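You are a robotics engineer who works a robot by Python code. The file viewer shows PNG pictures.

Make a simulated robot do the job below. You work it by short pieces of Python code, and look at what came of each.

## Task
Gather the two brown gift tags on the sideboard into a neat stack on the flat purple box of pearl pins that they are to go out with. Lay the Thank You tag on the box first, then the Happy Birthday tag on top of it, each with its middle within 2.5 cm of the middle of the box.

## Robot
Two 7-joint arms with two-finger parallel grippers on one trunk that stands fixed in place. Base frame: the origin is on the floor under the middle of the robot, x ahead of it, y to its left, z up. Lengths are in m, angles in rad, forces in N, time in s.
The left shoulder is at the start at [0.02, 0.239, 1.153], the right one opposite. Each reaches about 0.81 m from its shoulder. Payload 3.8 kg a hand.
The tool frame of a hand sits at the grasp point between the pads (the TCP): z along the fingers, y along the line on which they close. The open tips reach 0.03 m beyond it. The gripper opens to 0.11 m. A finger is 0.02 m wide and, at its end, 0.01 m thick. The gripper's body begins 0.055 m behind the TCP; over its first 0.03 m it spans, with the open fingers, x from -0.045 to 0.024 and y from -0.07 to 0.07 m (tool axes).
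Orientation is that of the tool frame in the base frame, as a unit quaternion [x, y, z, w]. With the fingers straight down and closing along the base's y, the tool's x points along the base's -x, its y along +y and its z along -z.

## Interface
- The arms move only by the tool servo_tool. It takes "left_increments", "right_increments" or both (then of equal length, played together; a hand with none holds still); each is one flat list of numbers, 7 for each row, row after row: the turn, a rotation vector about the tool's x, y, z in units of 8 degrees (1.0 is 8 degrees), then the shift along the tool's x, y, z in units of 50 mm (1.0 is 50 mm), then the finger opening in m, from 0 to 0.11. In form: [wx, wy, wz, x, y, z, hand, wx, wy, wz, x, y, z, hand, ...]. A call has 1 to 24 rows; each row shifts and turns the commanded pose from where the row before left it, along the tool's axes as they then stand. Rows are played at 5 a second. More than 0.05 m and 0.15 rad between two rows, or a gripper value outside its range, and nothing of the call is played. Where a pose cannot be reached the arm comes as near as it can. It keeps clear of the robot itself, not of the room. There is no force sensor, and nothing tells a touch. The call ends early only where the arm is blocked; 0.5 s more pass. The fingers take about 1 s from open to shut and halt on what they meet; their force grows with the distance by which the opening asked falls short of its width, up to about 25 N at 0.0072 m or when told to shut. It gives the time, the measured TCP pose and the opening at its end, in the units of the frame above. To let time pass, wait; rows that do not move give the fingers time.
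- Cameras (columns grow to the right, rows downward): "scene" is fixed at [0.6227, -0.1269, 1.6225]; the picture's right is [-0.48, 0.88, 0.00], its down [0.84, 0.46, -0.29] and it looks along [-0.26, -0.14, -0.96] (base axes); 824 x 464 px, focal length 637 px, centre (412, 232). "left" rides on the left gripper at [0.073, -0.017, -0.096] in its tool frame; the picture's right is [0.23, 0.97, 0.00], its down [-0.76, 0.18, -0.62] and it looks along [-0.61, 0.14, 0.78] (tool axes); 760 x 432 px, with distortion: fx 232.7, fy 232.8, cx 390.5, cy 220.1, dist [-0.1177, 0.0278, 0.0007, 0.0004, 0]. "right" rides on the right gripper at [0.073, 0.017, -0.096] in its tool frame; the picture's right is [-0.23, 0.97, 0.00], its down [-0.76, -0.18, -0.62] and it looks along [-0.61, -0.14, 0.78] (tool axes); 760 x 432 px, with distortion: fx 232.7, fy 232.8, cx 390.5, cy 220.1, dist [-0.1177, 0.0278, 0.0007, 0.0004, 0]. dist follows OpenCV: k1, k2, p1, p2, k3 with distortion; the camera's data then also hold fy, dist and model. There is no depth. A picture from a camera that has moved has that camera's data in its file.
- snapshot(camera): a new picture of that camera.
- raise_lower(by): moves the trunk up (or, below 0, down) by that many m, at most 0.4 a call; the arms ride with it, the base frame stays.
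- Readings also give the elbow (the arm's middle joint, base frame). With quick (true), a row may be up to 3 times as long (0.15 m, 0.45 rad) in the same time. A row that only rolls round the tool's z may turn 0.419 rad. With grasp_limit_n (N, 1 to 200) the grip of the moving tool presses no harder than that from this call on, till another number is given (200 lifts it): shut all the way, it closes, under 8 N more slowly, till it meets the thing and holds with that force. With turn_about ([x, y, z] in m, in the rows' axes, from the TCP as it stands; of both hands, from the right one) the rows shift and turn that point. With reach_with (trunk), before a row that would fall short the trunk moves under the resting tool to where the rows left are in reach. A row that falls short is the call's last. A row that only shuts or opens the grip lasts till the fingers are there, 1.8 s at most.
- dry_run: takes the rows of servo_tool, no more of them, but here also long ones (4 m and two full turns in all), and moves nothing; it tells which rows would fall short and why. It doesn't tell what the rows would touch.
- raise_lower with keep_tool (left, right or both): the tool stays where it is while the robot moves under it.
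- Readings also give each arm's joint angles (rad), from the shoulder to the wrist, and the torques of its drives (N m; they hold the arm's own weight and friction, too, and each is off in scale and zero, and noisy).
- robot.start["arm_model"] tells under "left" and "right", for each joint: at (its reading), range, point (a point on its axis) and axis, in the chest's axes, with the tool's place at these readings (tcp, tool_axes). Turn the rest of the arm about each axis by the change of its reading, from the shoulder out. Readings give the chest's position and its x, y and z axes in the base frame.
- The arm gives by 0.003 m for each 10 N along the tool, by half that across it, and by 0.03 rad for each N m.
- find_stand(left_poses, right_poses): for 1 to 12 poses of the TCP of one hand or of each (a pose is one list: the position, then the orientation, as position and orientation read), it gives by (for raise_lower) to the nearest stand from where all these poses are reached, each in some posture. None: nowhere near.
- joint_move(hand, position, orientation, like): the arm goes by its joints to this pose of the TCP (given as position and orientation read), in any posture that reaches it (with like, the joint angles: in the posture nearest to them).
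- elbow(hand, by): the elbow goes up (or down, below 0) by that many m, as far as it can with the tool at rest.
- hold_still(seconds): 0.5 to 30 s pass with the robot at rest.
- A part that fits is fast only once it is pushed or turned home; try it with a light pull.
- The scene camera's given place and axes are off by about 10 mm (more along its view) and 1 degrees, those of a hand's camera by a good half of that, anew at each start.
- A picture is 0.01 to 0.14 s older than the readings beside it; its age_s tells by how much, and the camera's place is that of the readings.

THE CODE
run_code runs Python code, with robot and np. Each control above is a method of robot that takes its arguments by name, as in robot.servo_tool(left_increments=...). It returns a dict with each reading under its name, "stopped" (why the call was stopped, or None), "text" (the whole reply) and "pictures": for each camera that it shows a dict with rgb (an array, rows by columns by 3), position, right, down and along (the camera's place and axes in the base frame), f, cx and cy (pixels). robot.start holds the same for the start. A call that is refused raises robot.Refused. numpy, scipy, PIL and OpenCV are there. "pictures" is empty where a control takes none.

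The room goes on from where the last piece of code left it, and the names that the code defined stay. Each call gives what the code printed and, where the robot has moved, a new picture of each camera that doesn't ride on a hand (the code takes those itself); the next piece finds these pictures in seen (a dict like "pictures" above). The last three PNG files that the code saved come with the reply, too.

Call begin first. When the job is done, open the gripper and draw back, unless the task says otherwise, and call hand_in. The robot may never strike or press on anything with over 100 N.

Request:
begin()

```text
The code runs in /workdir/runs/start0.
clock: 0.0
left_position: [0.4858, -0.0289, 1.0647]
left_orientation: [-0.001, 1.0, 0.0, 0.0]
left_opening: 0.1099
left_joint angles: [1.468, -0.026, -1.049, 1.19, 1.257, -2.011, 1.121]
left_joint torques: [20.3, 0.15, 7.79, 0.69, -0.03, -0.08, -0.01]
left_elbow: [0.3396, 0.2072, 1.138]
right_position: [0.3189, -0.3665, 1.0005]
right_orientation: [0.0, 1.0, 0.0, 0.0]
right_opening: 0.1099
right_joint angles: [0.689, 1.321, -0.457, 2.227, 1.567, -1.883, 0.792]
right_joint torques: [7.54, 5.41, 8.08, -0.01, 0.12, -0.17, -0.01]
right_elbow: [0.1001, -0.5459, 1.0996]
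trunk travel left (down, up): [-0.25, 0.32]
chest position: [-0.0, -0.0002, 1.1535]
chest axes: [[1.0, 0.0, 0.0], [0.0, 1.0, 0.0], [0.0, 0.0, 1.0]]
at 0 s; pictures: scene
```

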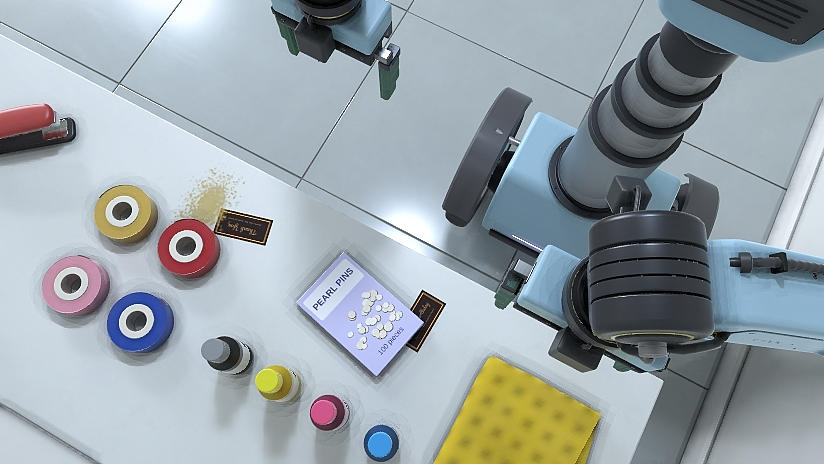

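```python
from PIL import Image
import cv2, json
print({k:v for k,v in robot.start.items() if k not in ('pictures',)})
sc=robot.start['pictures']['scene']
print({k:v for k,v in sc.items() if k!='rgb'})
Image.fromarray(sc['rgb']).crop((140,140,520,420)).resize((1520,1120),Image.LANCZOS).save('sc.png')
for c in ('left','right'):
    r=robot.snapshot(camera=c)
    p=r['pictures'][c]
    print({k:v for k,v in p.items() if k!='rgb'})
    Image.fromarray(p['rgb']).resize((1520,864),Image.LANCZOS).save(c+'.png')
```

```text
{'stopped': None, 'text': 'clock: 0.0\nleft_position: [0.4858, -0.0289, 1.0647]\nleft_orientation: [-0.001, 1.0, 0.0, 0.0]\nleft_opening: 0.1099\nleft_joint angles: [1.468, -0.026, -1.049, 1.19, 1.257, -2.011, 1.121]\nleft_joint torques: [20.3, 0.15, 7.79, 0.69, -0.03, -0.08, -0.01]\nleft_elbow: [0.3396, 0.2072, 1.138]\nright_position: [0.3189, -0.3665, 1.0005]\nright_orientation: [0.0, 1.0, 0.0, 0.0]\nright_opening: 0.1099\nright_joint angles: [0.689, 1.321, -0.457, 2.227, 1.567, -1.883, 0.792]\nright_joint torques: [7.54, 5.41, 8.08, -0.01, 0.12, -0.17, -0.01]\nright_elbow: [0.1001, -0.5459, 1.0996]\ntrunk travel left (down, up): [-0.25, 0.32]\nchest position: [-0.0, -0.0002, 1.1535]\nchest axes: [[1.0, 0.0, 0.0], [0.0, 1.0, 0.0], [0.0, 0.0, 1.0]]', 'clock': 0.0, 'left_position': [0.4858, -0.0289, 1.0647], 'left_orientation': [-0.001, 1.0, 0.0, 0.0], 'left_opening': 0.1099, 'left_joint angles': [1.468, -0.026, -1.049, 1.19, 1.257, -2.011, 1.121], 'left_joint torques': [20.3, 0.15, 7.79, 0.69, -0.03, -0.08, -0.01], 'left_elbow': [0.3396, 0.2072, 1.138], 'right_position': [0.3189, -0.3665, 1.0005], 'right_orientation': [0.0, 1.0, 0.0, 0.0], 'right_opening': 0.1099, 'right_joint angles': [0.689, 1.321, -0.457, 2.227, 1.567, -1.883, 0.792], 'right_joint torques':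 [7.54, 5.41, 8.08, -0.01, 0.12, -0.17, -0.01], 'right_elbow': [0.1001, -0.5459, 1.0996], 'trunk travel left (down, up)': [-0.25, 0.32], 'chest position': [-0.0, -0.0002, 1.1535], 'chest axes': [[1.0, 0.0, 0.0], [0.0, 1.0, 0.0], [0.0, 0.0, 1.0]], 'arm_model': {'left': {'at': [1.46817, -0.02688, -1.04877, 1.19101, 1.25646, -2.0101, 1.12102], 'range': [[-1.15192, 2.96706], [-0.40143, 2.56563], [-2.56563, 2.56563], [0.03491, 2.51327], [-2.86234, 2.86234], [-2.00713, 2.00713], [-3.00197, 3.00197]], 'point': [[0.02, 0.1698, 0.0], [0.02, 0.2388, 0.0], [0.1162, 0.2362, -0.0099], [0.3414, 0.2045, -0.0183], [0.406, 0.1357, 0.0139], [0.4859, -0.0292, 0.0999], [0.4859, -0.0291, 0.0449]], 'axis': [[0.0, -1.0, 0.0], [0.1024, 0.0, 0.9947], [-0.9944, 0.0268, 0.1024], [-0.1021, -0.4985, -0.8609], [-0.3946, 0.8147, -0.4249], [-0.9, -0.4359, 0.0], [0.0002, -0.0003, 1.0]], 'slides': [False, False, False, False, False, False, False], 'tcp': [0.4858, -0.0291, -0.0901], 'tool_axes': [[-1.0, -0.0013, 0.0002], [-0.0013, 1.0, 0.0003], [-0.0002, 0.0003, -1.0]]}, 'right': {'at': [0.68958, 1.32139, -0.4564, 2.22704, 1.56696, -1.88391, 0.79186], 'range': [[-1.15192, 2.96706], [-0.40143, 2.56563], [-2.56563, 2.56563], [0.03491, 2.51327], [-2.86234, 2.86234], [-2.00713, 2.00713], [-3.00197, 3.00197]], 'point': [[0.02, -0.1698, 0.0], [0.02, -0.2388, 0.0], [0.0352, -0.3325, -0.0184], [0.0992, -0.548, -0.0543], [0.1839, -0.5042, -0.0251], [0.3191, -0.3671, 0.0372], [0.3191, -0.3672, -0.0178]], 'axis': [[0.0, -1.0, 0.0], [-0.7715, 0.0, -0.6362], [0.1571, -0.9691, -0.1904], [-0.2134, -0.2216, 0.9515], [0.6681, 0.6775, 0.3076], [0.712, -0.7022, 0.0002], [-0.0002, -0.0004, -1.0]], 'slides': [False, False, False, False, False, False, False], 'tcp': [0.3191, -0.3672, -0.1528], 'tool_axes': [[-1.0, -0.0004, 0.0002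], [-0.0004, 1.0, -0.0004], [-0.0002, -0.0004, -1.0]]}}}
{'position': array([ 0.6227, -0.1269,  1.6225]), 'right': array([-0.4774,  0.8787,  0.    ]), 'down': array([ 0.8403,  0.4565, -0.2923]), 'along': array([-0.2569, -0.1396, -0.9563]), 'f': 637.4, 'cx': 412.0, 'cy': 232.0, 'age_s': 0.019}
{'position': array([ 0.4145, -0.0473,  1.1595]), 'right': array([-2.287e-01,  9.735e-01, -1.000e-04]), 'down': array([0.7615, 0.179 , 0.623 ]), 'along': array([ 0.6065,  0.1423, -0.7822]), 'f': 232.7, 'cx': 390.5, 'cy': 220.1, 'fy': 232.8, 'dist': array([-0.1177,  0.0278,  0.0007,  0.0004,  0.    ]), 'model': 'radial', 'age_s': 0.051}
{'position': array([ 0.2454, -0.3511,  1.0957]), 'right': array([ 0.2259,  0.9741, -0.001 ]), 'down': array([ 0.7615, -0.1759,  0.624 ]), 'along': array([ 0.6076, -0.1418, -0.7815]), 'f': 232.7, 'cx': 390.5, 'cy': 220.1, 'fy': 232.8, 'dist': array([-0.1177,  0.0278,  0.0007,  0.0004,  0.    ]), 'model': 'radial', 'age_s': 0.03}
at 0 s; pictures: sc.png, left.png, right.png
```

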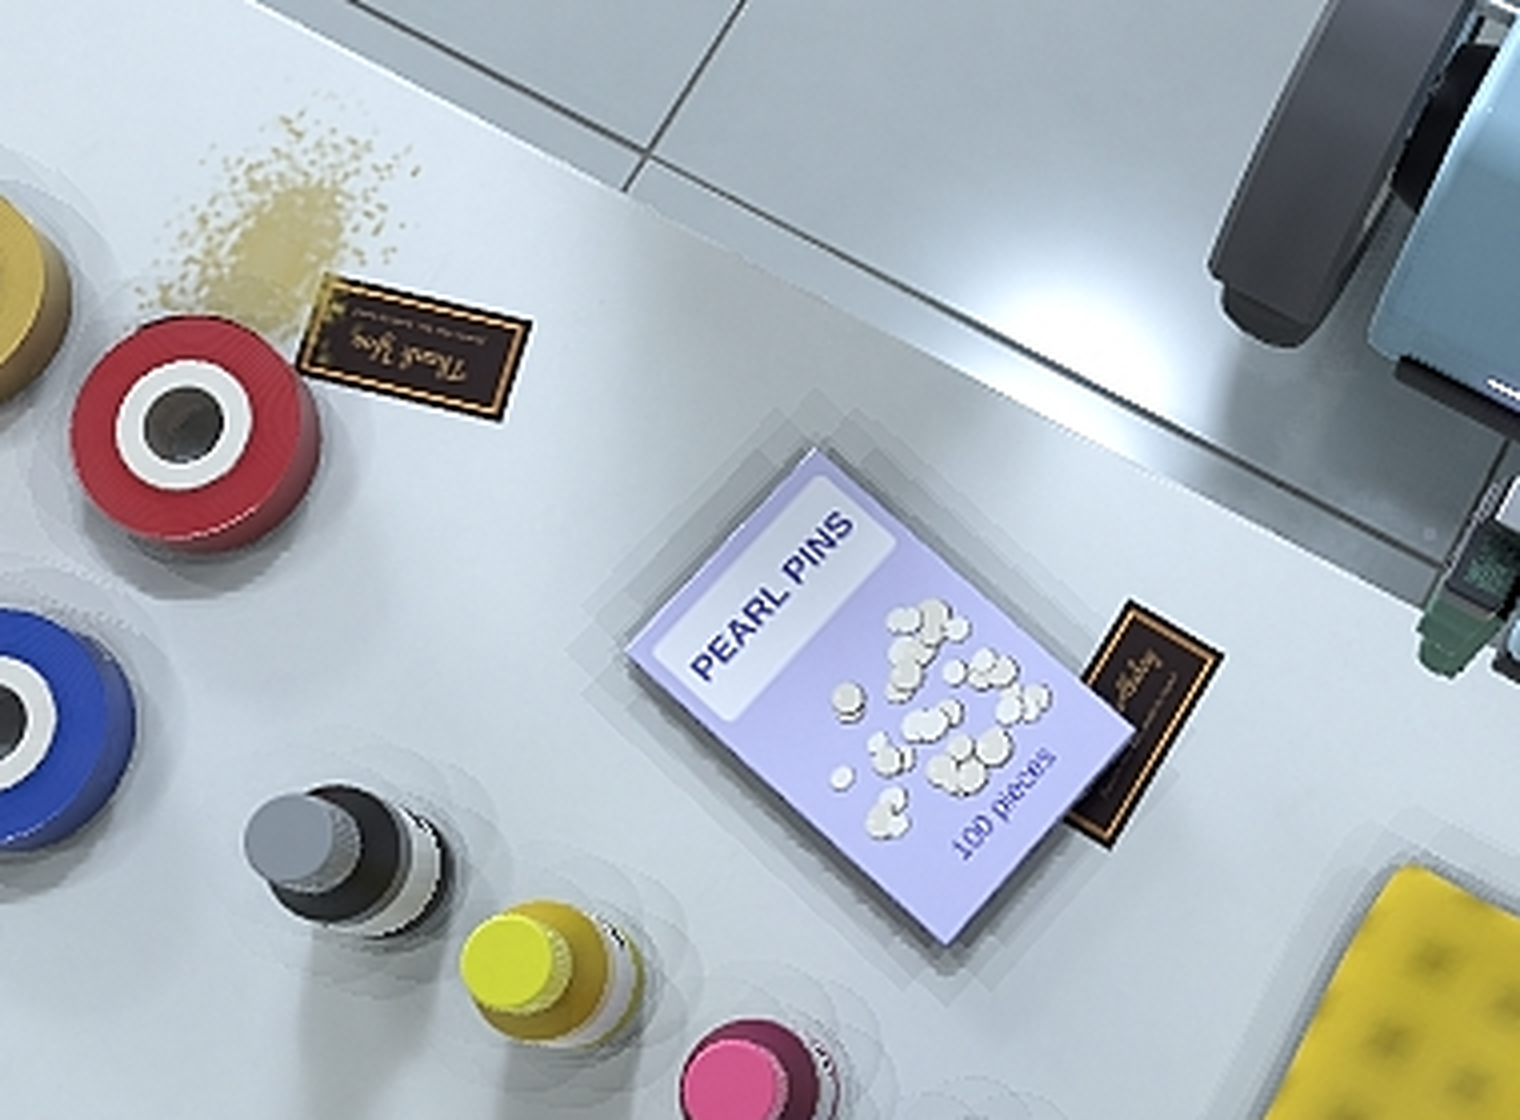

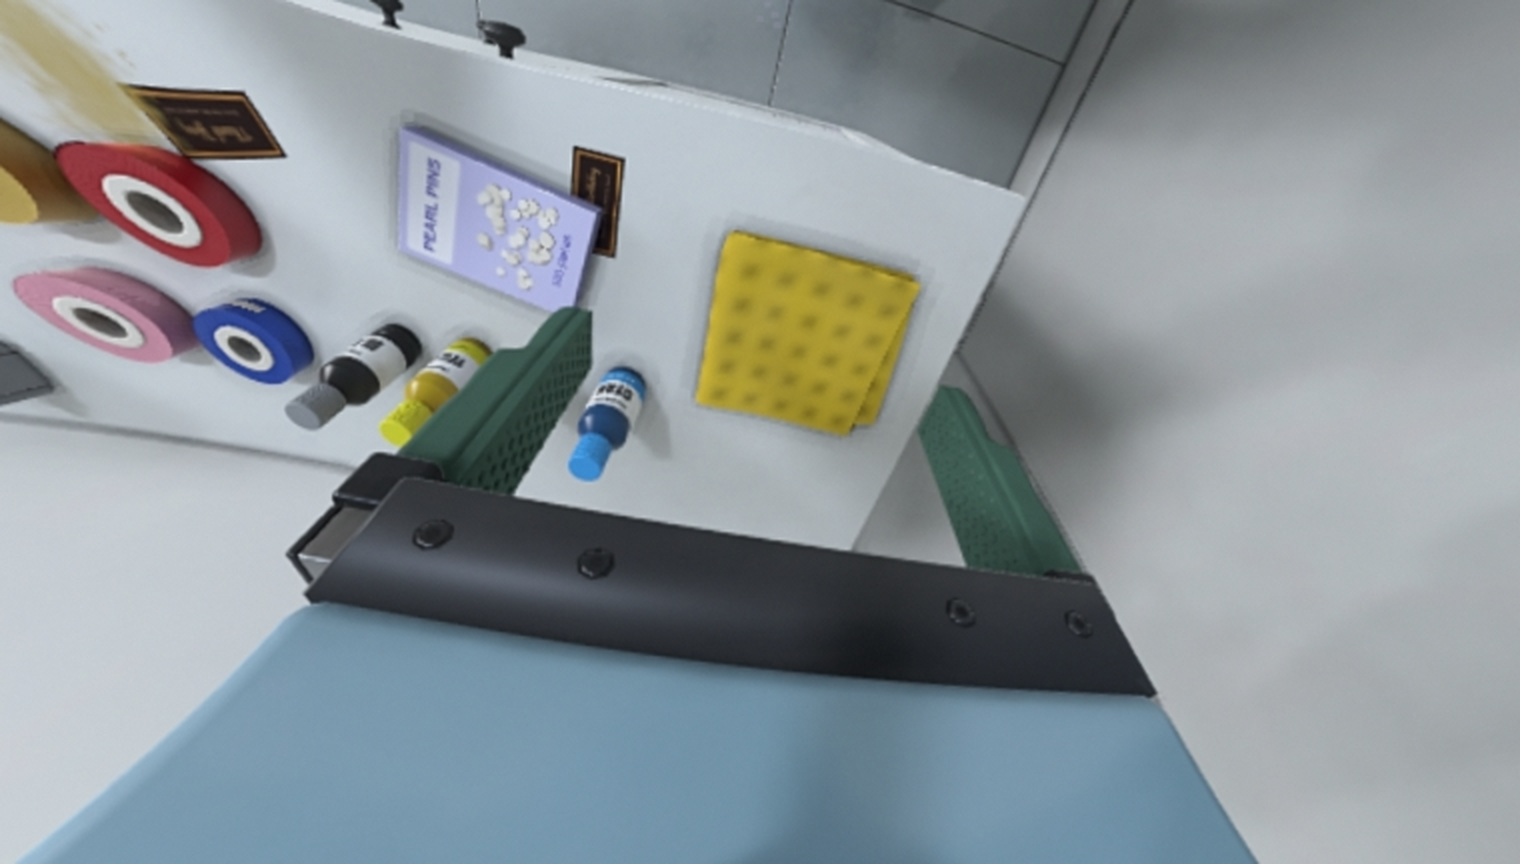

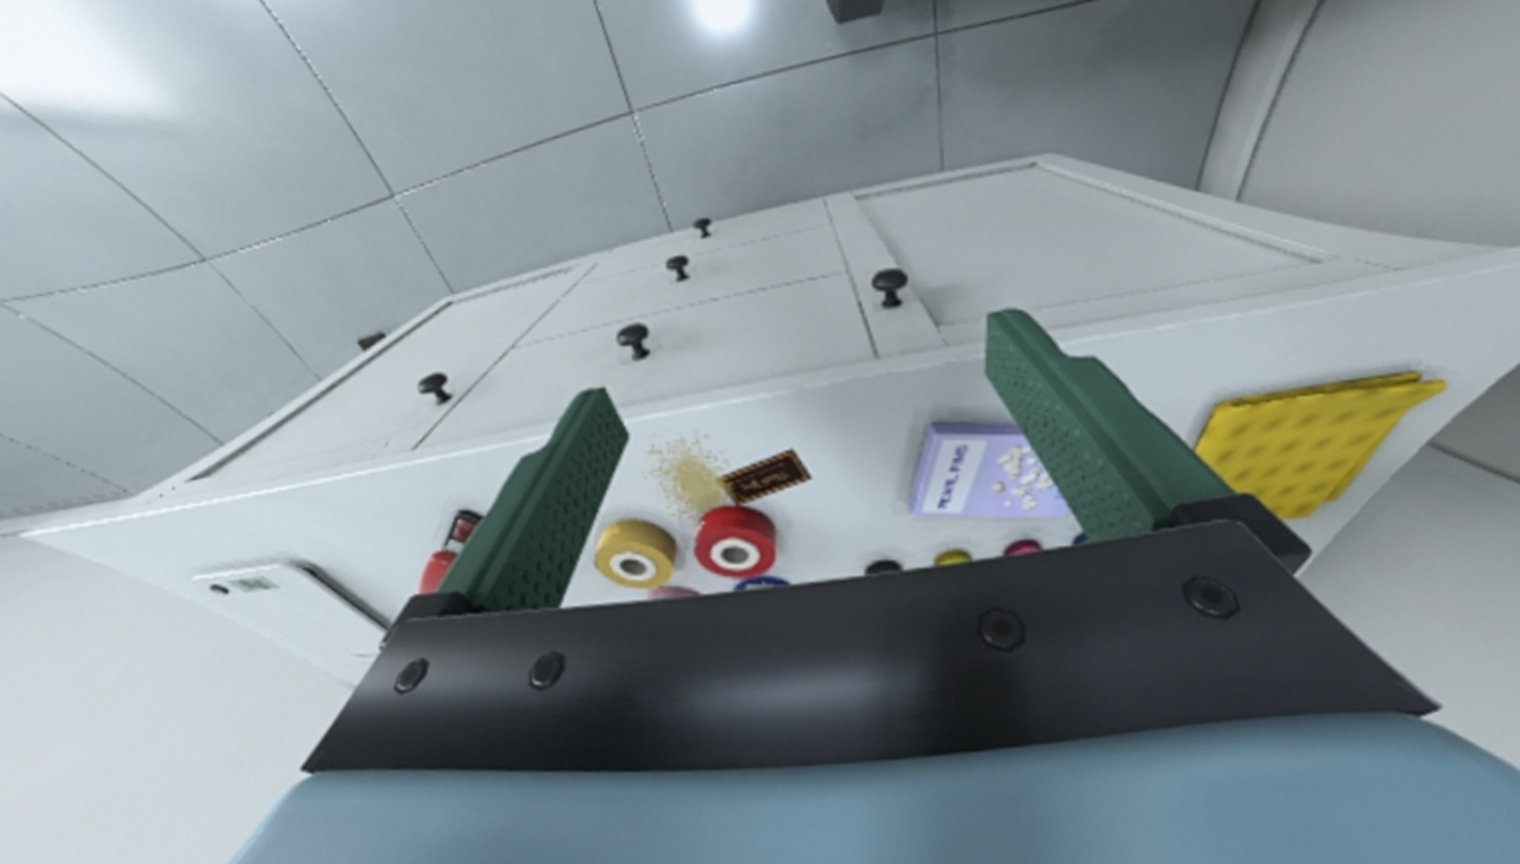

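```python
from scipy.spatial.transform import Rotation as Rot
np.set_printoptions(precision=4,suppress=True,linewidth=150)
def Kof(p):
    return np.array([[p['f'],0,p['cx']],[0,p.get('fy',p['f']),p['cy']],[0,0,1.]])
def Dof(p): return np.array(p.get('dist',np.zeros(5)),float)
def Rof(p):
    M=np.stack([p['right'],p['down'],p['along']],1)
    U,S,Vt=np.linalg.svd(M); return U@Vt
def ray(p,uv):
    n=cv2.undistortPointsIter(np.array([[uv]],float),Kof(p),Dof(p),None,None,(3,100,1e-9))[0,0]
    d=Rof(p)@np.array([n[0],n[1],1.]); return np.array(p['position']),d/np.linalg.norm(d)
def onz(p,uv,z):
    o,d=ray(p,uv); return o+d*(z-o[2])/d[2]
def proj(p,X):
    X=np.atleast_2d(np.array(X,float)); Xc=(X-p['position'])@Rof(p)
    uv,_=cv2.projectPoints(Xc,np.zeros(3),np.zeros(3),Kof(p),Dof(p)); return uv[:,0]
def tri(obs):
    A=np.zeros((3,3));b=np.zeros(3);rs=[ray(p,uv) for p,uv in obs]
    for o,d in rs:
        M=np.eye(3)-np.outer(d,d);A+=M;b+=M@o
    X=np.linalg.solve(A,b)
    return X,[round(float(np.linalg.norm(np.cross(X-o,d))),4) for o,d in rs]
L0=robot.snapshot(camera='left')['pictures']['left']; R0=robot.snapshot(camera='right')['pictures']['right']; S0=sc
s=lambda u,v:(u/4+140-.5,v/4+140-.5)
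h=lambda u,v:(u/2-.5,v/2-.5)
pts={'box1':[(S0,s(817,449)),(L0,h(404,127)),(R0,h(934,432))],
'box2':[(S0,s(626,652)),(L0,h(398,249)),(R0,h(915,513))],
'box4':[(S0,s(1135,731)),(L0,h(599,211))],
'ty1':[(S0,s(533,320)),(L0,h(246,90)),(R0,h(793,449))],
'ty2':[(S0,s(502,422)),(L0,h(287,157)),(R0,h(812,478))],
'hb1':[(S0,s(1131,599)),(L0,h(574,146))],
'hb2':[(S0,s(1225,654)),(L0,h(626,157))],
'hb3':[(S0,s(1111,850)),(L0,h(615,258))],
}
for k,v in pts.items():
    print(k,*tri(v))
    if len(v)==3: print('   LR',*tri(v[1:]))
```

```text
box1 [ 0.4759 -0.2948  0.8217] [0.014, 0.0082, 0.007]
   LR [ 0.4782 -0.2871  0.8189] [0.0003, 0.0003]
box2 [ 0.5611 -0.3143  0.8241] [0.0132, 0.006, 0.008]
   LR [ 0.561  -0.3067  0.8237] [0.0007, 0.0007]
box4 [ 0.5078 -0.1679  0.8062] [0.0089, 0.0089]
ty1 [ 0.481  -0.405   0.8045] [0.0144, 0.0074, 0.0079]
   LR [ 0.4826 -0.3971  0.8028] [0.0004, 0.0004]
ty2 [ 0.5158 -0.3955  0.8057] [0.0135, 0.0067, 0.0076]
   LR [ 0.5171 -0.3881  0.8042] [0.0, 0.0]
hb1 [ 0.469  -0.191   0.7927] [0.0092, 0.0092]
hb2 [ 0.4698 -0.1544  0.793 ] [0.0094, 0.0094]
hb3 [ 0.5432 -0.1568  0.7997] [0.0087, 0.0087]
at 0 s; pictures: none, as the robot has not moved
```

```python
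from scipy.spatial.transform import Slerp
ST=dict(robot.start)
CMD={}
def meas(hand): return np.array(ST[hand+'_position']),Rot.from_quat(ST[hand+'_orientation'])
for hd in ('left','right'):
    p_,r_=meas(hd); CMD[hd]=[p_,r_,0.11]
def upd(r):
    for k,v in r.items():
        if k not in('pictures',): ST[k]=v
def mkrows(p0,r0,o0,wps,step=0.03,astep=0.12):
    rows=[]
    for (p1,r1,o1) in wps:
        p1=np.array(p1,float)
        rv=(r0.inv()*r1).as_rotvec()
        n=int(max(1,np.ceil(np.linalg.norm(p1-p0)/step-1e-6),np.ceil(np.linalg.norm(rv)/astep-1e-6)))
        for i in range(n):
            ri=r0*Rot.from_rotvec(rv*i/n)
            d=ri.inv().apply((p1-p0)/n)
            rows.append(list(rv/n/np.radians(8))+list(d/0.05)+[float(o1)])
        p0,r0,o0=p1,r1,o1
    return rows
def rep(hand):
    p,r=meas(hand); c=CMD[hand]
    print(hand,'t',ST['clock'],'pos',p,'err',(p-c[0])*1000,'roterr',(r*c[1].inv()).as_rotvec(),'open',ST[hand+'_opening'],'chest',ST['chest position'][2],'stopped',ST['stopped'])
def go(hand,p=None,r=None,o=None,step=0.03,astep=0.12,dry=False,quiet=False,**kw):
    p0,r0,o0=CMD[hand]
    p=p0 if p is None else np.array(p,float); r=r0 if r is None else r; o=o0 if o is None else o
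    rows=mkrows(p0,r0,o0,[(p,r,o)],step,astep)
    if dry:
        rows=mkrows(p0,r0,o0,[(p,r,o)],max(step,np.linalg.norm(p-p0)/24+1e-4),max(astep,(r0.inv()*r).magnitude()/24+1e-4))
        res=robot.dry_run(**{hand+'_increments':[float(x) for row in rows for x in row]}); print(res['text']); return res
    for i in range(0,len(rows),24):
        res=robot.servo_tool(**{hand+'_increments':[float(x) for row in rows[i:i+24] for x in row]},**kw)
        upd(res)
        if res['stopped']:
            print('STOPPED',res['text']); pm,rm=meas(hand); CMD[hand]=[pm,rm,o]; return res
    CMD[hand]=[p,r,o]
    if not quiet: rep(hand)
    return res
DOWN=Rot.from_quat([0,1,0,0])
def yawR(deg,tilt=0):
    # yaw about base z; tilt about tool y
    return Rot.from_euler('z',deg,degrees=True)*DOWN*Rot.from_euler('y',tilt,degrees=True)
PICS={}
def snap(cam,name=None,crop=None,scale=2):
    r=robot.snapshot(camera=cam); p=r['pictures'][cam]
    if cam!='scene': p['tcp']=meas(cam); p['opening']=ST[cam+'_opening']
    if name:
        PICS[name]=p; show(p,name,crop,scale)
    return p
def show(p,name,crop=None,scale=2):
    im=Image.fromarray(p['rgb'])
    if crop: im=im.crop(crop)
    im.resize((int(im.width*scale),int(im.height*scale)),Image.BICUBIC).save(name+'.png')
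r=go('right',[0.49,-0.41,0.93],DOWN)
print(r['text'])
snap('right','r1');
```

```text
right t 1.9 pos [ 0.4884 -0.4103  0.929 ] err [-1.6 -0.3 -1. ] roterr [0.    0.    0.002] open 0.1099 chest 1.1534 stopped None
clock: 1.9
left_position: [0.4856, -0.0289, 1.0649]
left_orientation: [-0.001, 1.0, 0.0, 0.0]
left_opening: 0.1099
left_joint angles: [1.468, -0.026, -1.049, 1.19, 1.257, -2.011, 1.121]
left_joint torques: [19.64, -0.1, 7.78, 1.26, 0.03, -0.02, -0.05]
left_elbow: [0.3396, 0.2072, 1.138]
right_position: [0.4884, -0.4103, 0.929]
right_orientation: [-0.001, 1.0, 0.0, 0.0]
right_opening: 0.1099
right_joint angles: [1.012, 0.944, -0.822, 1.466, 1.218, -1.805, 0.36]
right_joint torques: [13.14, 3.25, 8.44, 1.85, 0.06, -0.11, 0.0]
right_elbow: [0.2077, -0.4861, 1.0627]
right joints allow a turn about the tool's z of: [2.618, -3.316]
trunk travel left (down, up): [-0.25, 0.32]
chest position: [-0.0003, -0.0002, 1.1534]
chest axes: [[1.0, 0.0, 0.0003], [0.0, 1.0, 0.0], [-0.0003, 0.0, 1.0]]
at 2 s; pictures: scene, r1.png
```

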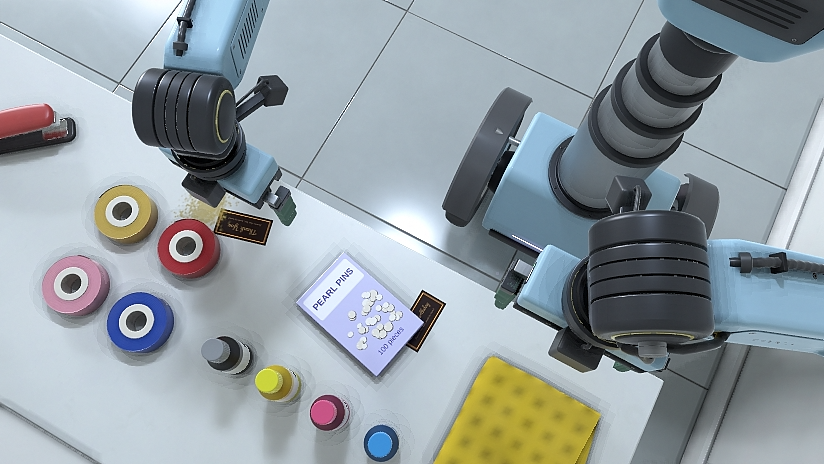

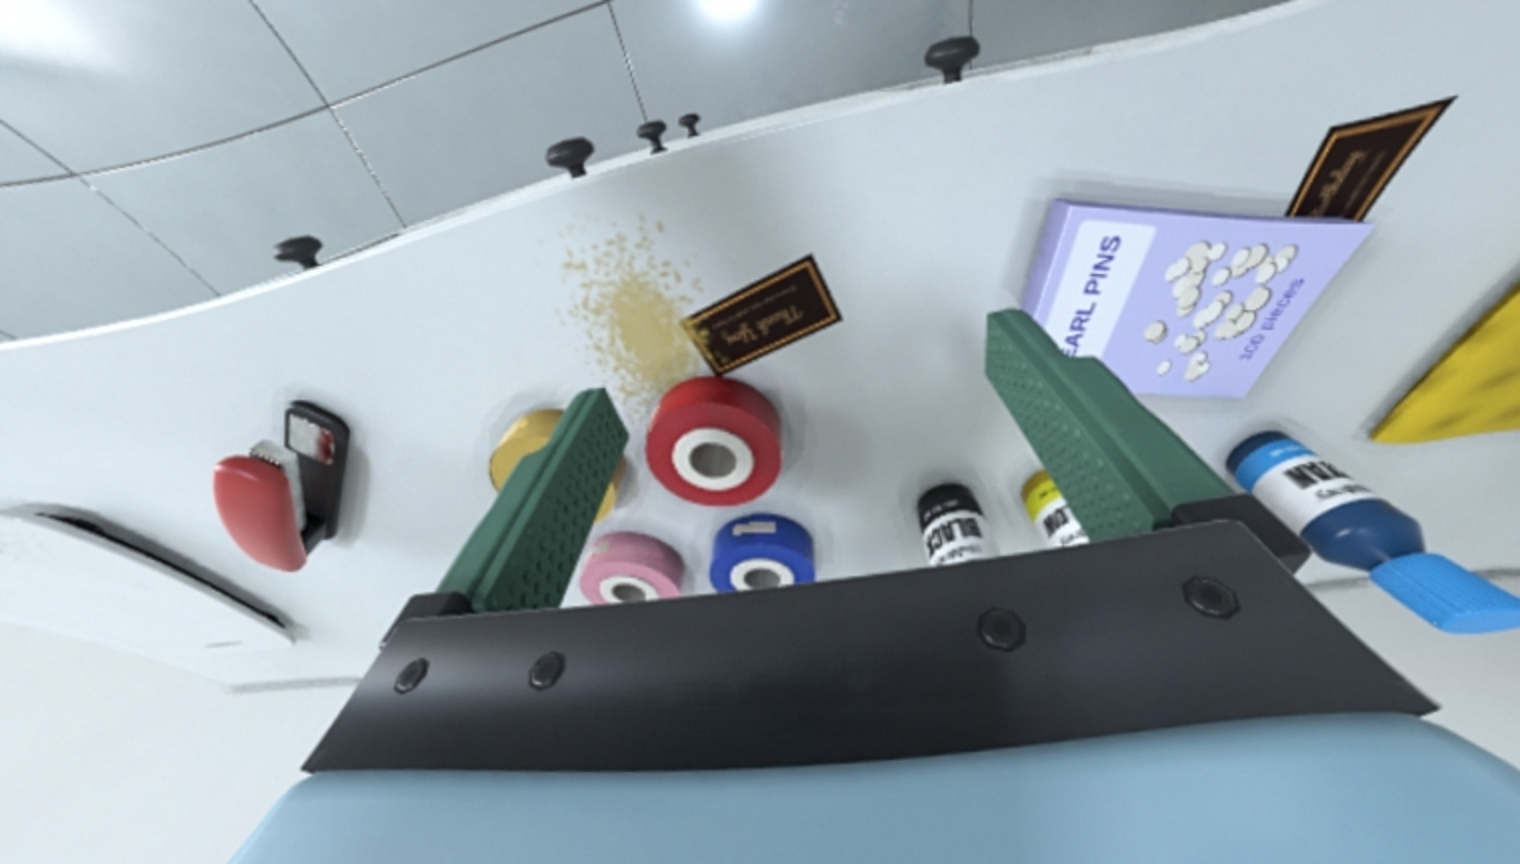

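```python
go('right',[0.48,-0.33,0.90],DOWN); snap('right','r2')
go('right',[0.50,-0.21,0.90],DOWN); snap('right','r3')
go('right',[0.49,-0.40,0.885],yawR(-30)); snap('right','r4');
```

```text
right t 3.0 pos [ 0.4785 -0.3301  0.899 ] err [-1.5 -0.1 -1. ] roterr [-0.002  0.     0.   ] open 0.1099 chest 1.1531 stopped None
right t 4.5 pos [ 0.4991 -0.2128  0.899 ] err [-0.9 -2.8 -1. ] roterr [-0.002  0.     0.   ] open 0.1099 chest 1.1539 stopped None
right t 6.4 pos [ 0.489  -0.3994  0.8863] err [-1.   0.6  1.3] roterr [ 0.0044  0.0009 -0.0003] open 0.1099 chest 1.1533 stopped None
at 6 s; pictures: scene, r2.png, r3.png, r4.png
```

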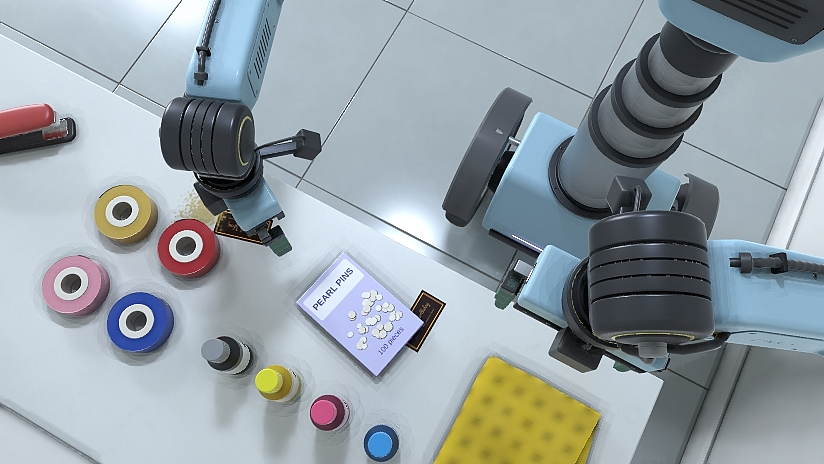

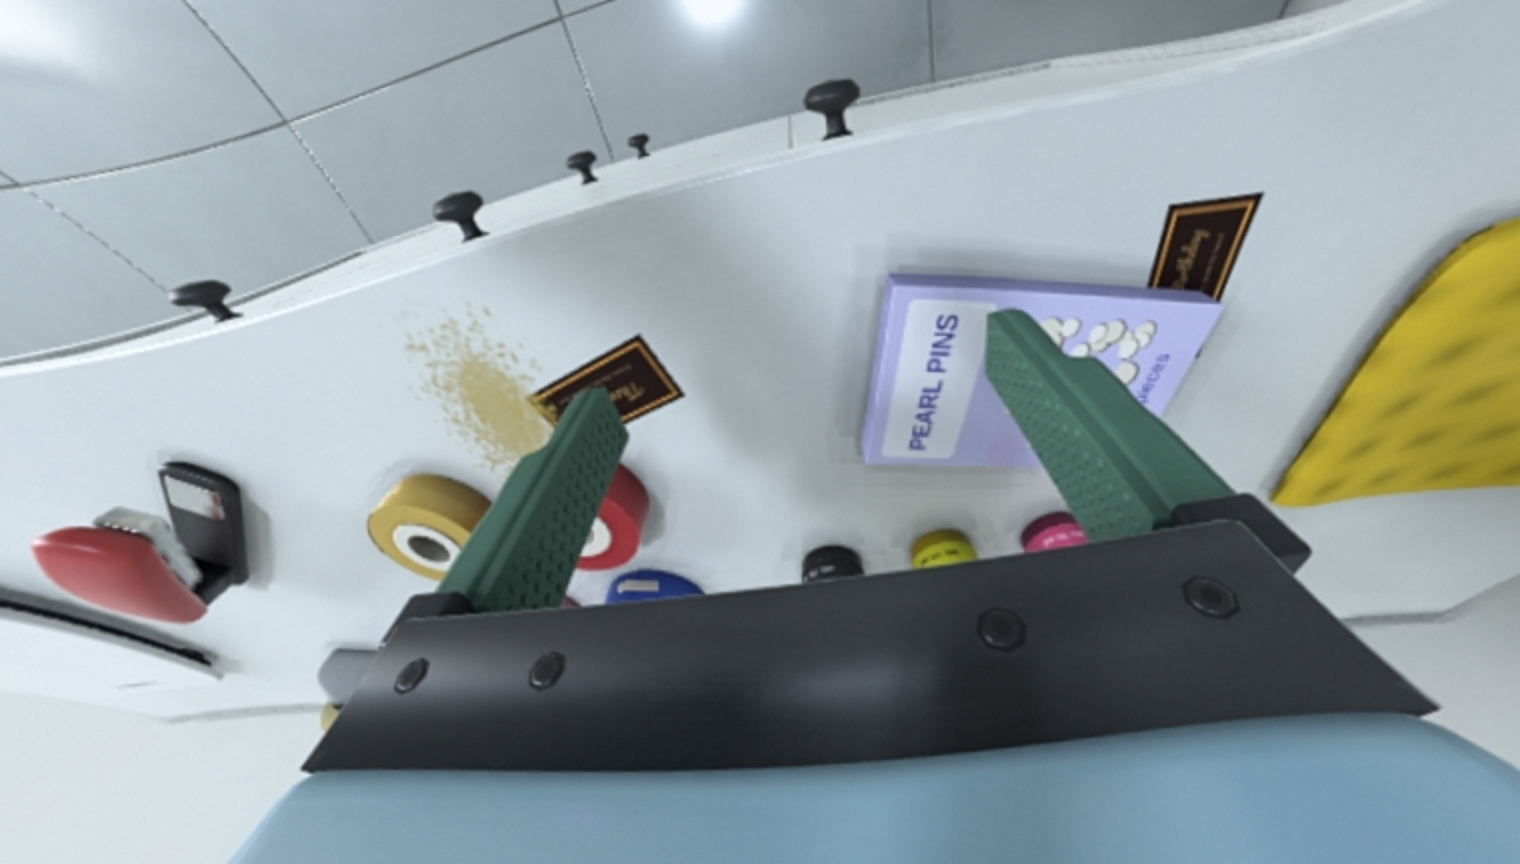

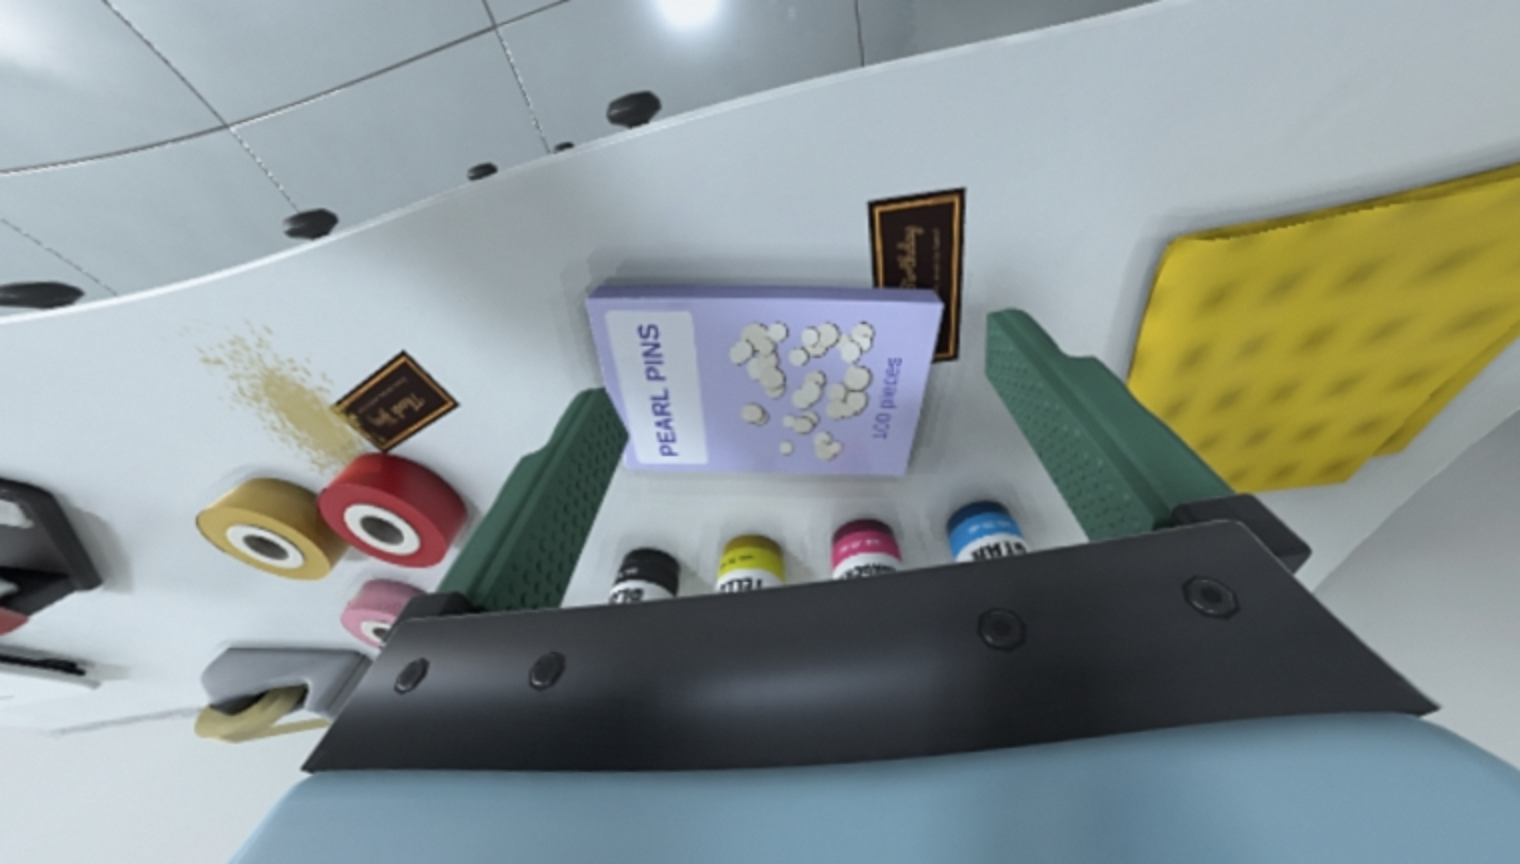

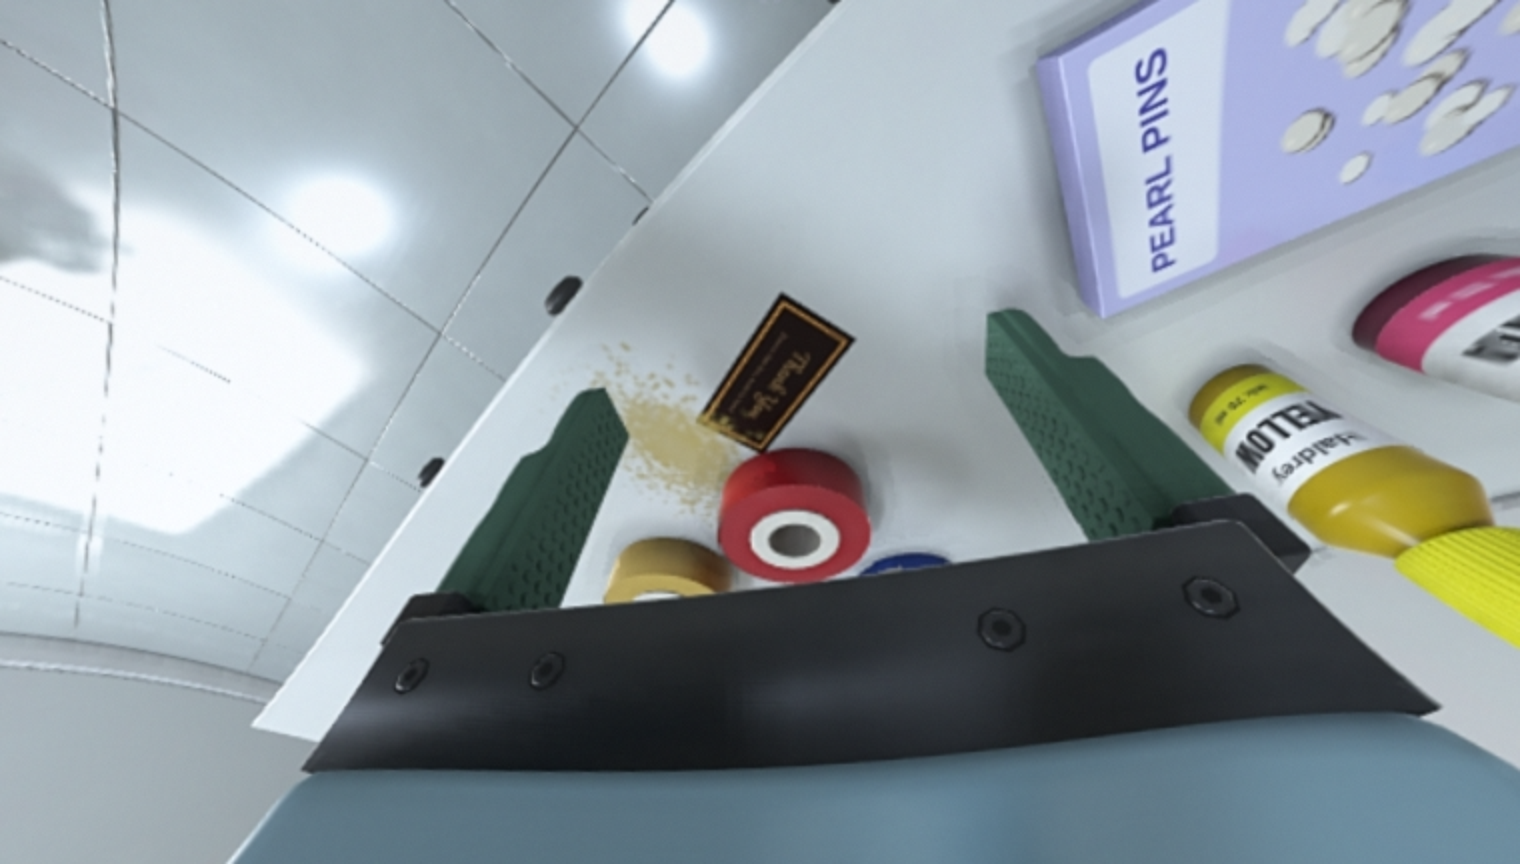

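```python
from scipy.optimize import least_squares
PICS.update(S0=S0,L0=L0,R0=R0)
CAMOF=lambda n:'scene' if n[0] in 'Ss' else 'left' if n[0] in 'Ll' else 'right'
OBS={
'box1':{'S0':s(817,449),'L0':h(404,127),'R0':h(934,432),'r1':h(1072,205),'r2':h(893,283),'r3':h(586,297),'r4':h(1056,57)},
'box2':{'S0':s(626,652),'L0':h(398,249),'R0':h(915,513),'r2':h(867,463),'r3':h(628,472),'r4':h(1103,317)},
'box3':{'S0':s(945,945),'r1':h(1245,397),'r3':h(905,475)},
'box4':{'S0':s(1135,731),'L0':h(599,211),'r1':h(1375,224),'r2':h(1222,305),'r3':h(944,305)},
'ty1':{'S0':s(533,320),'L0':h(246,90),'R0':h(793,449),'r1':h(812,254),'r2':h(639,334),'r3':h(404,350),'r4':h(782,292)},
'ty2':{'S0':s(502,422),'L0':h(287,157),'R0':h(812,478),'r1':h(844,319),'r2':h(685,395),'r3':h(460,404),'r4':h(856,340)},
'ty3':{'S0':s(296,372),'r1':h(718,377),'r3':h(384,453),'r4':h(762,453)},
'ty4':{'S0':s(327,271),'r1':h(680,321),'r2':h(527,398),'r3':h(330,407),'r4':h(695,421)},
'hb1':{'S0':s(1131,599),'L0':h(574,146),'r1':h(1329,128),'r2':h(1169,206),'r3':h(867,202)},
'hb2':{'S0':s(1225,654),'L0':h(626,157),'r1':h(1458,96),'r2':h(1264,192),'r3':h(966,187)},
'hb3':{'S0':s(1111,850),'L0':h(615,258),'r3':h(957,360)},
}
CORR={c:np.zeros(6) for c in('scene','left','right')}
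def corr(p,c,v=None):
    v=CORR[c] if v is None else v
    R=Rof(p); q=dict(p); q['position']=np.array(p['position'])+R@v[:3]
    R2=R@Rot.from_rotvec(v[3:]).as_matrix()
    q['right'],q['down'],q['along']=R2[:,0],R2[:,1],R2[:,2]; return q
def ba(OBS,extra=None):
    names=list(OBS); X0=np.array([tri([(PICS[n],uv) for n,uv in OBS[k].items()])[0] for k in names])
    cs=['scene','left','right']
    def res(x):
        cv={c:x[6*i:6*i+6] for i,c in enumerate(cs)}; X=x[18:].reshape(-1,3); out=[]
        cp={}
        for k,Xk in zip(names,X):
            for n,uv in OBS[k].items():
                if n not in cp: cp[n]=corr(PICS[n],CAMOF(n),cv[CAMOF(n)])
                out+=list((proj(cp[n],Xk)[0]-uv)/0.6)
        for c in cs:
            sg=(0.012,0.017) if c=='scene' else (0.004,0.007)
            out+=list(cv[c][:3]/sg[0])+list(cv[c][3:]/sg[1])
        if extra: out+=extra(dict(zip(names,X)),cv)
        return np.array(out)
    sol=least_squares(res,np.r_[np.zeros(18),X0.ravel()],loss='soft_l1')
    for i,c in enumerate(cs): CORR[c]=sol.x[6*i:6*i+6]
    print('rms',np.sqrt(np.mean(sol.fun**2)),CORR)
    return dict(zip(names,sol.x[18:].reshape(-1,3)))
P=ba(OBS)
for k,v in P.items(): print(k,v)
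d=lambda a,b:np.linalg.norm(P[a]-P[b])
print(d('ty1','ty2'),d('ty2','ty3'),d('ty3','ty4'),d('ty4','ty1'),d('hb1','hb2'),d('hb2','hb3'),d('box1','box2'),d('box2','box3'),d('box3','box4'),d('box4','box1'))
```

```text
rms 0.7918277766550018 {'scene': array([ 0.0111, -0.0016, -0.0011, -0.0176,  0.0054, -0.0007]), 'left': array([ 0.0025,  0.002 , -0.0042,  0.0024,  0.0033,  0.0005]), 'right': array([-0.0059, -0.0017,  0.0066, -0.0014,  0.0073, -0.009 ])}
box1 [ 0.4768 -0.2897  0.8164]
box2 [ 0.5634 -0.3097  0.8184]
box3 [ 0.5949 -0.1749  0.8209]
box4 [ 0.5088 -0.1545  0.8191]
ty1 [ 0.4816 -0.3992  0.801 ]
ty2 [ 0.5164 -0.3898  0.8019]
ty3 [ 0.5348 -0.46    0.8016]
ty4 [ 0.5004 -0.4701  0.7997]
hb1 [ 0.4699 -0.1774  0.8034]
hb2 [ 0.4711 -0.141   0.8044]
hb3 [ 0.544  -0.145   0.8051]
0.036020331021417155 0.07257754498484792 0.035989513296493796 0.07337739839312829 0.03637614565247191 0.07301077686437439 0.08891256511449176 0.13848910895896652 0.08855615549474899 0.13894217630659797
at 6 s; pictures: none, as the robot has not moved
```

```python
def C(n): return corr(PICS[n],CAMOF(n))
def ortho(p,z,xr,yr,res=0.0005,name=None,grid=0.02,marks=()):
    # rows: x increasing downward ; cols: y increasing to the right
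    xs=np.arange(xr[0],xr[1],res); ys=np.arange(yr[0],yr[1],res)
    X,Y=np.meshgrid(xs,ys,indexing='ij')
    Pw=np.stack([X.ravel(),Y.ravel(),np.full(X.size,z)],1)
    Xc=(Pw-p['position'])@Rof(p); a=Xc[:,0]/Xc[:,2]; b=Xc[:,1]/Xc[:,2]; r2=a*a+b*b
    k1,k2,p1,p2,k3=Dof(p); f=1+k1*r2+k2*r2*r2
    u=(a*f+2*p1*a*b+p2*(r2+2*a*a))*p['f']+p['cx']; v=(b*f+p1*(r2+2*b*b)+2*p2*a*b)*p.get('fy',p['f'])+p['cy']
    u[Xc[:,2]<=0]=-10
    im=cv2.remap(np.ascontiguousarray(p['rgb']),u.reshape(X.shape).astype('f4'),v.reshape(X.shape).astype('f4'),cv2.INTER_CUBIC)
    if name:
        o=im.copy()
        if grid:
            for gx in np.arange(np.ceil(xr[0]/grid)*grid,xr[1],grid):
                i=int(round((gx-xr[0])/res)); cv2.line(o,(0,i),(o.shape[1],i),(0,200,255),1); cv2.putText(o,'%.2f'%gx,(2,i-2),0,0.4,(255,0,0),1)
            for gy in np.arange(np.ceil(yr[0]/grid)*grid,yr[1],grid):
                j=int(round((gy-yr[0])/res)); cv2.line(o,(j,0),(j,o.shape[0]),(0,200,255),1); cv2.putText(o,'%.2f'%gy,(j+1,12),0,0.35,(255,0,0),1)
            o=cv2.addWeighted(o,0.5,im,0.5,0)
        for m in marks: cv2.drawMarker(o,(int(round((m[1]-yr[0])/res)),int(round((m[0]-xr[0])/res))),(255,0,255),cv2.MARKER_CROSS,12,1)
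        Image.fromarray(o).save(name+'.png')
    return im
ortho(C('S0'),0.802,(0.38,0.76),(-0.62,0.10),0.0005,'o_scene')
ortho(C('r1'),0.802,(0.38,0.66),(-0.62,-0.1),0.0004,'o_r1')
res=robot.hold_still(seconds=1); upd(res); rep('right')
go('right',[0.508,-0.43,0.88],yawR(104.8),dry=True);
```

```text
right t 7.4 pos [ 0.4891 -0.399   0.8868] err [-0.9  1.   1.8] roterr [ 0.0019 -0.0005  0.0016] open 0.1099 chest 1.1533 stopped None
every row is in reach
at 7 s; pictures: scene, o_scene.png, o_r1.png
```

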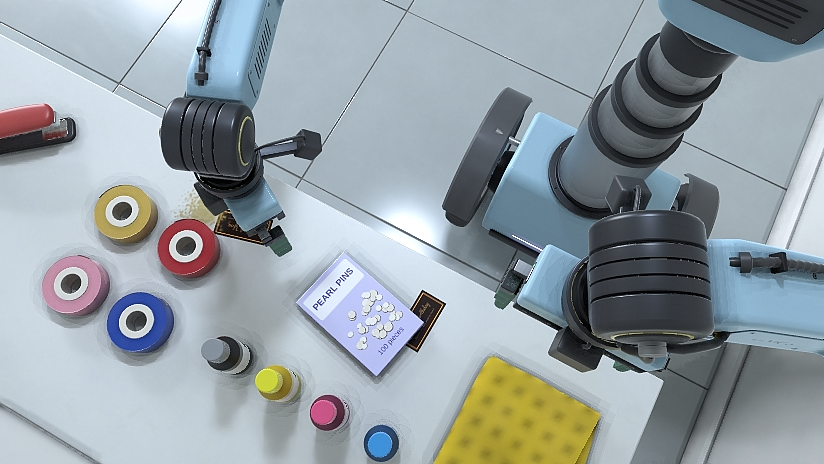

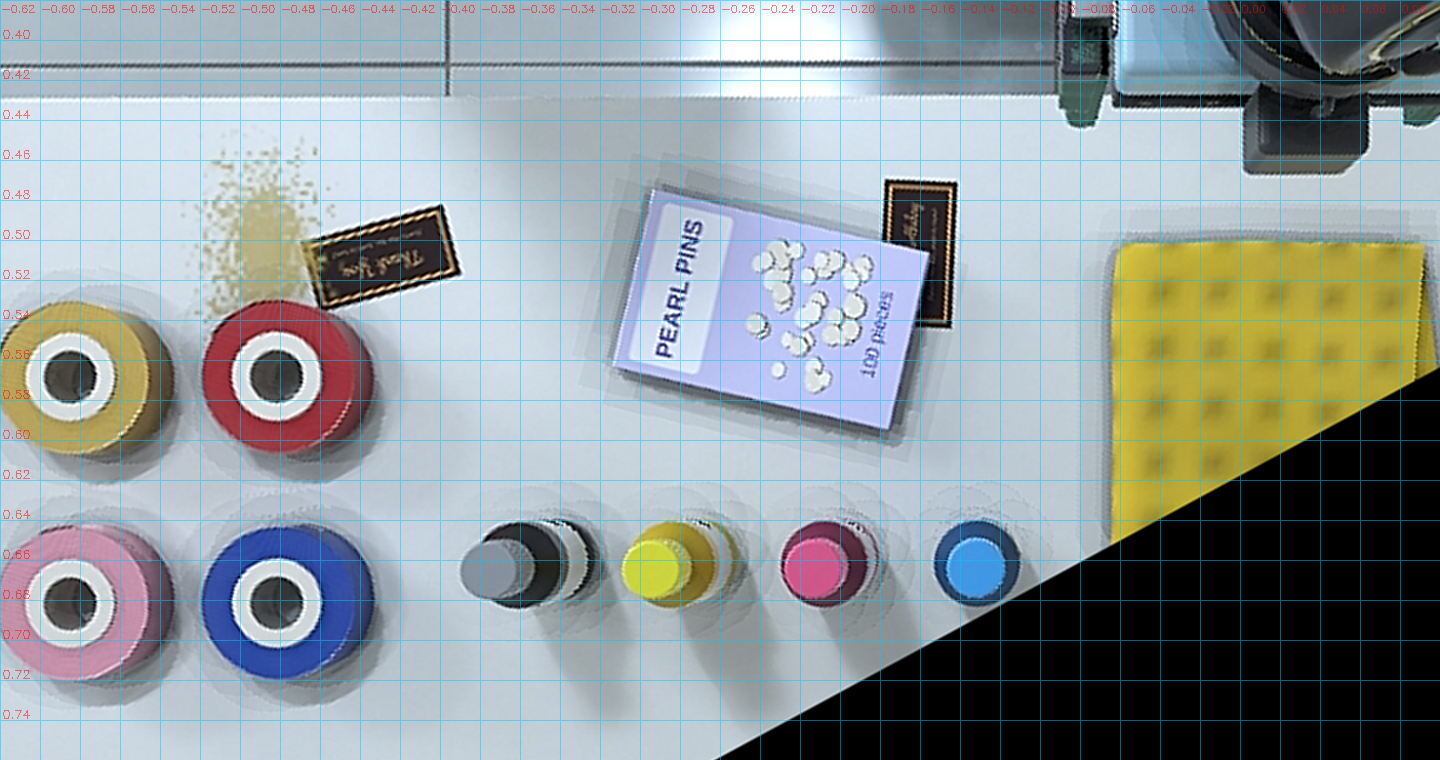

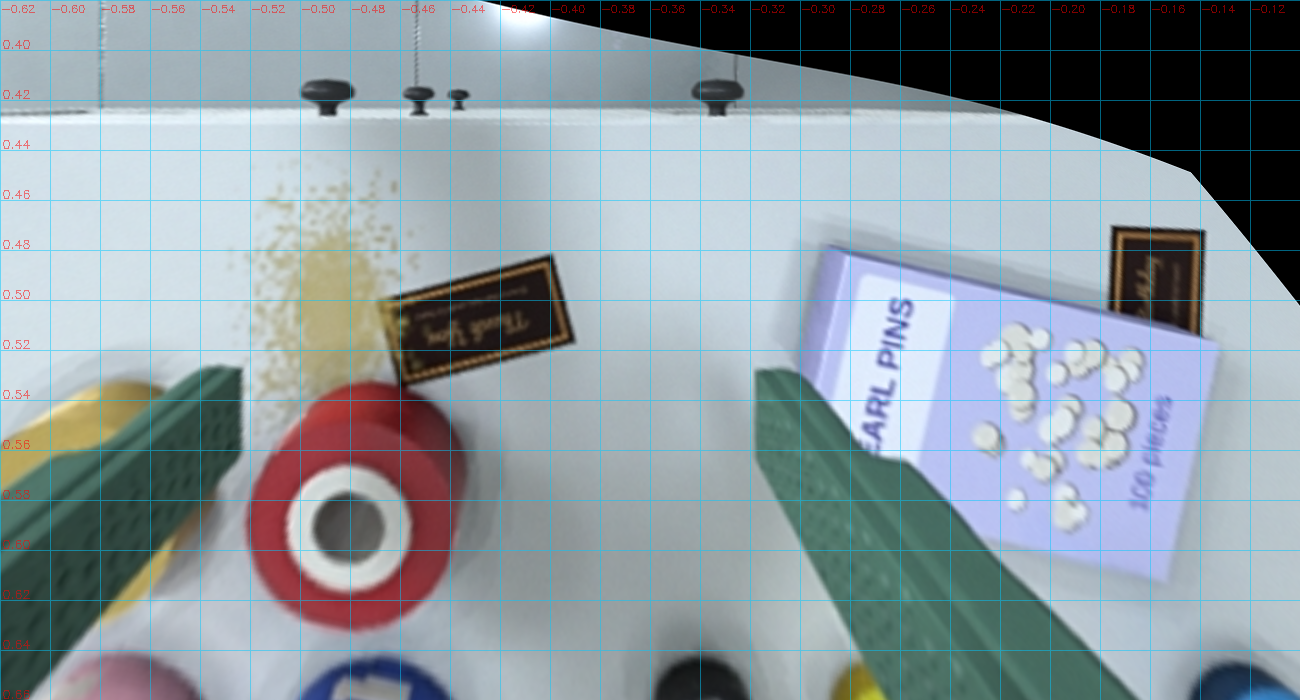

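```python
tyc=np.mean([P['ty%d'%i] for i in (1,2,3,4)],0)
ax=(P['ty1']+P['ty2']-P['ty3']-P['ty4']); ax[2]=0; ax/=np.linalg.norm(ax)
yaw=np.degrees(np.arctan2(ax[1],ax[0])); print(tyc,ax,yaw)
g=tyc+0.003*ax
go('right',[0.50,-0.42,0.91],o=0.05)
go('right',[g[0],g[1],0.90],yawR(yaw)); snap('right','r5')
go('right',[g[0],g[1],0.862],step=0.015)
upd(robot.hold_still(seconds=0.5)); rep('right')
snap('right','r6'); print(ST['text'])
```

```text
[ 0.5083 -0.4298  0.8011] [-0.2551  0.9669  0.    ] 104.777674952573
right t 8.2 pos [ 0.498  -0.4196  0.9113] err [-2.   0.4  1.3] roterr [ 0.0058 -0.0016 -0.0047] open 0.0501 chest 1.1533 stopped None
right t 12.5 pos [ 0.5074 -0.4274  0.9009] err [-0.136  -0.5365  0.9   ] roterr [0.0028 0.0004 0.0031] open 0.0501 chest 1.1546 stopped None
right t 13.6 pos [ 0.5077 -0.4268  0.8626] err [0.164  0.0635 0.6   ] roterr [-0.     -0.      0.0003] open 0.0501 chest 1.153 stopped None
right t 14.1 pos [ 0.5076 -0.4271  0.8626] err [ 0.064  -0.2365  0.6   ] roterr [-0.     -0.      0.0003] open 0.0501 chest 1.153 stopped None
clock: 14.1
left_position: [0.4858, -0.0289, 1.0648]
left_orientation: [-0.001, 1.0, 0.0, 0.0]
left_opening: 0.1099
left_joint angles: [1.468, -0.026, -1.049, 1.19, 1.257, -2.011, 1.121]
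left_joint torques: [19.62, 0.22, 7.85, 1.39, 0.0, -0.06, -0.02]
left_elbow: [0.3391, 0.2025, 1.1358]
right_position: [0.5076, -0.4271, 0.8626]
right_orientation: [0.792, -0.61, 0.0, 0.0]
right_opening: 0.0501
right_joint angles: [1.07, 0.934, -1.077, 1.283, 1.274, -1.564, -1.552]
right_joint torques: [13.83, 2.67, 8.46, 1.41, 0.11, -0.18, -0.03]
right_elbow: [0.2107, -0.4837, 1.0623]
trunk travel left (down, up): [-0.25, 0.32]
chest position: [-0.0004, 0.0007, 1.153]
chest axes: [[1.0, 0.0, 0.0], [0.0, 1.0, 0.0], [0.0, 0.0, 1.0]]
at 14 s; pictures: scene, r5.png, r6.png
```

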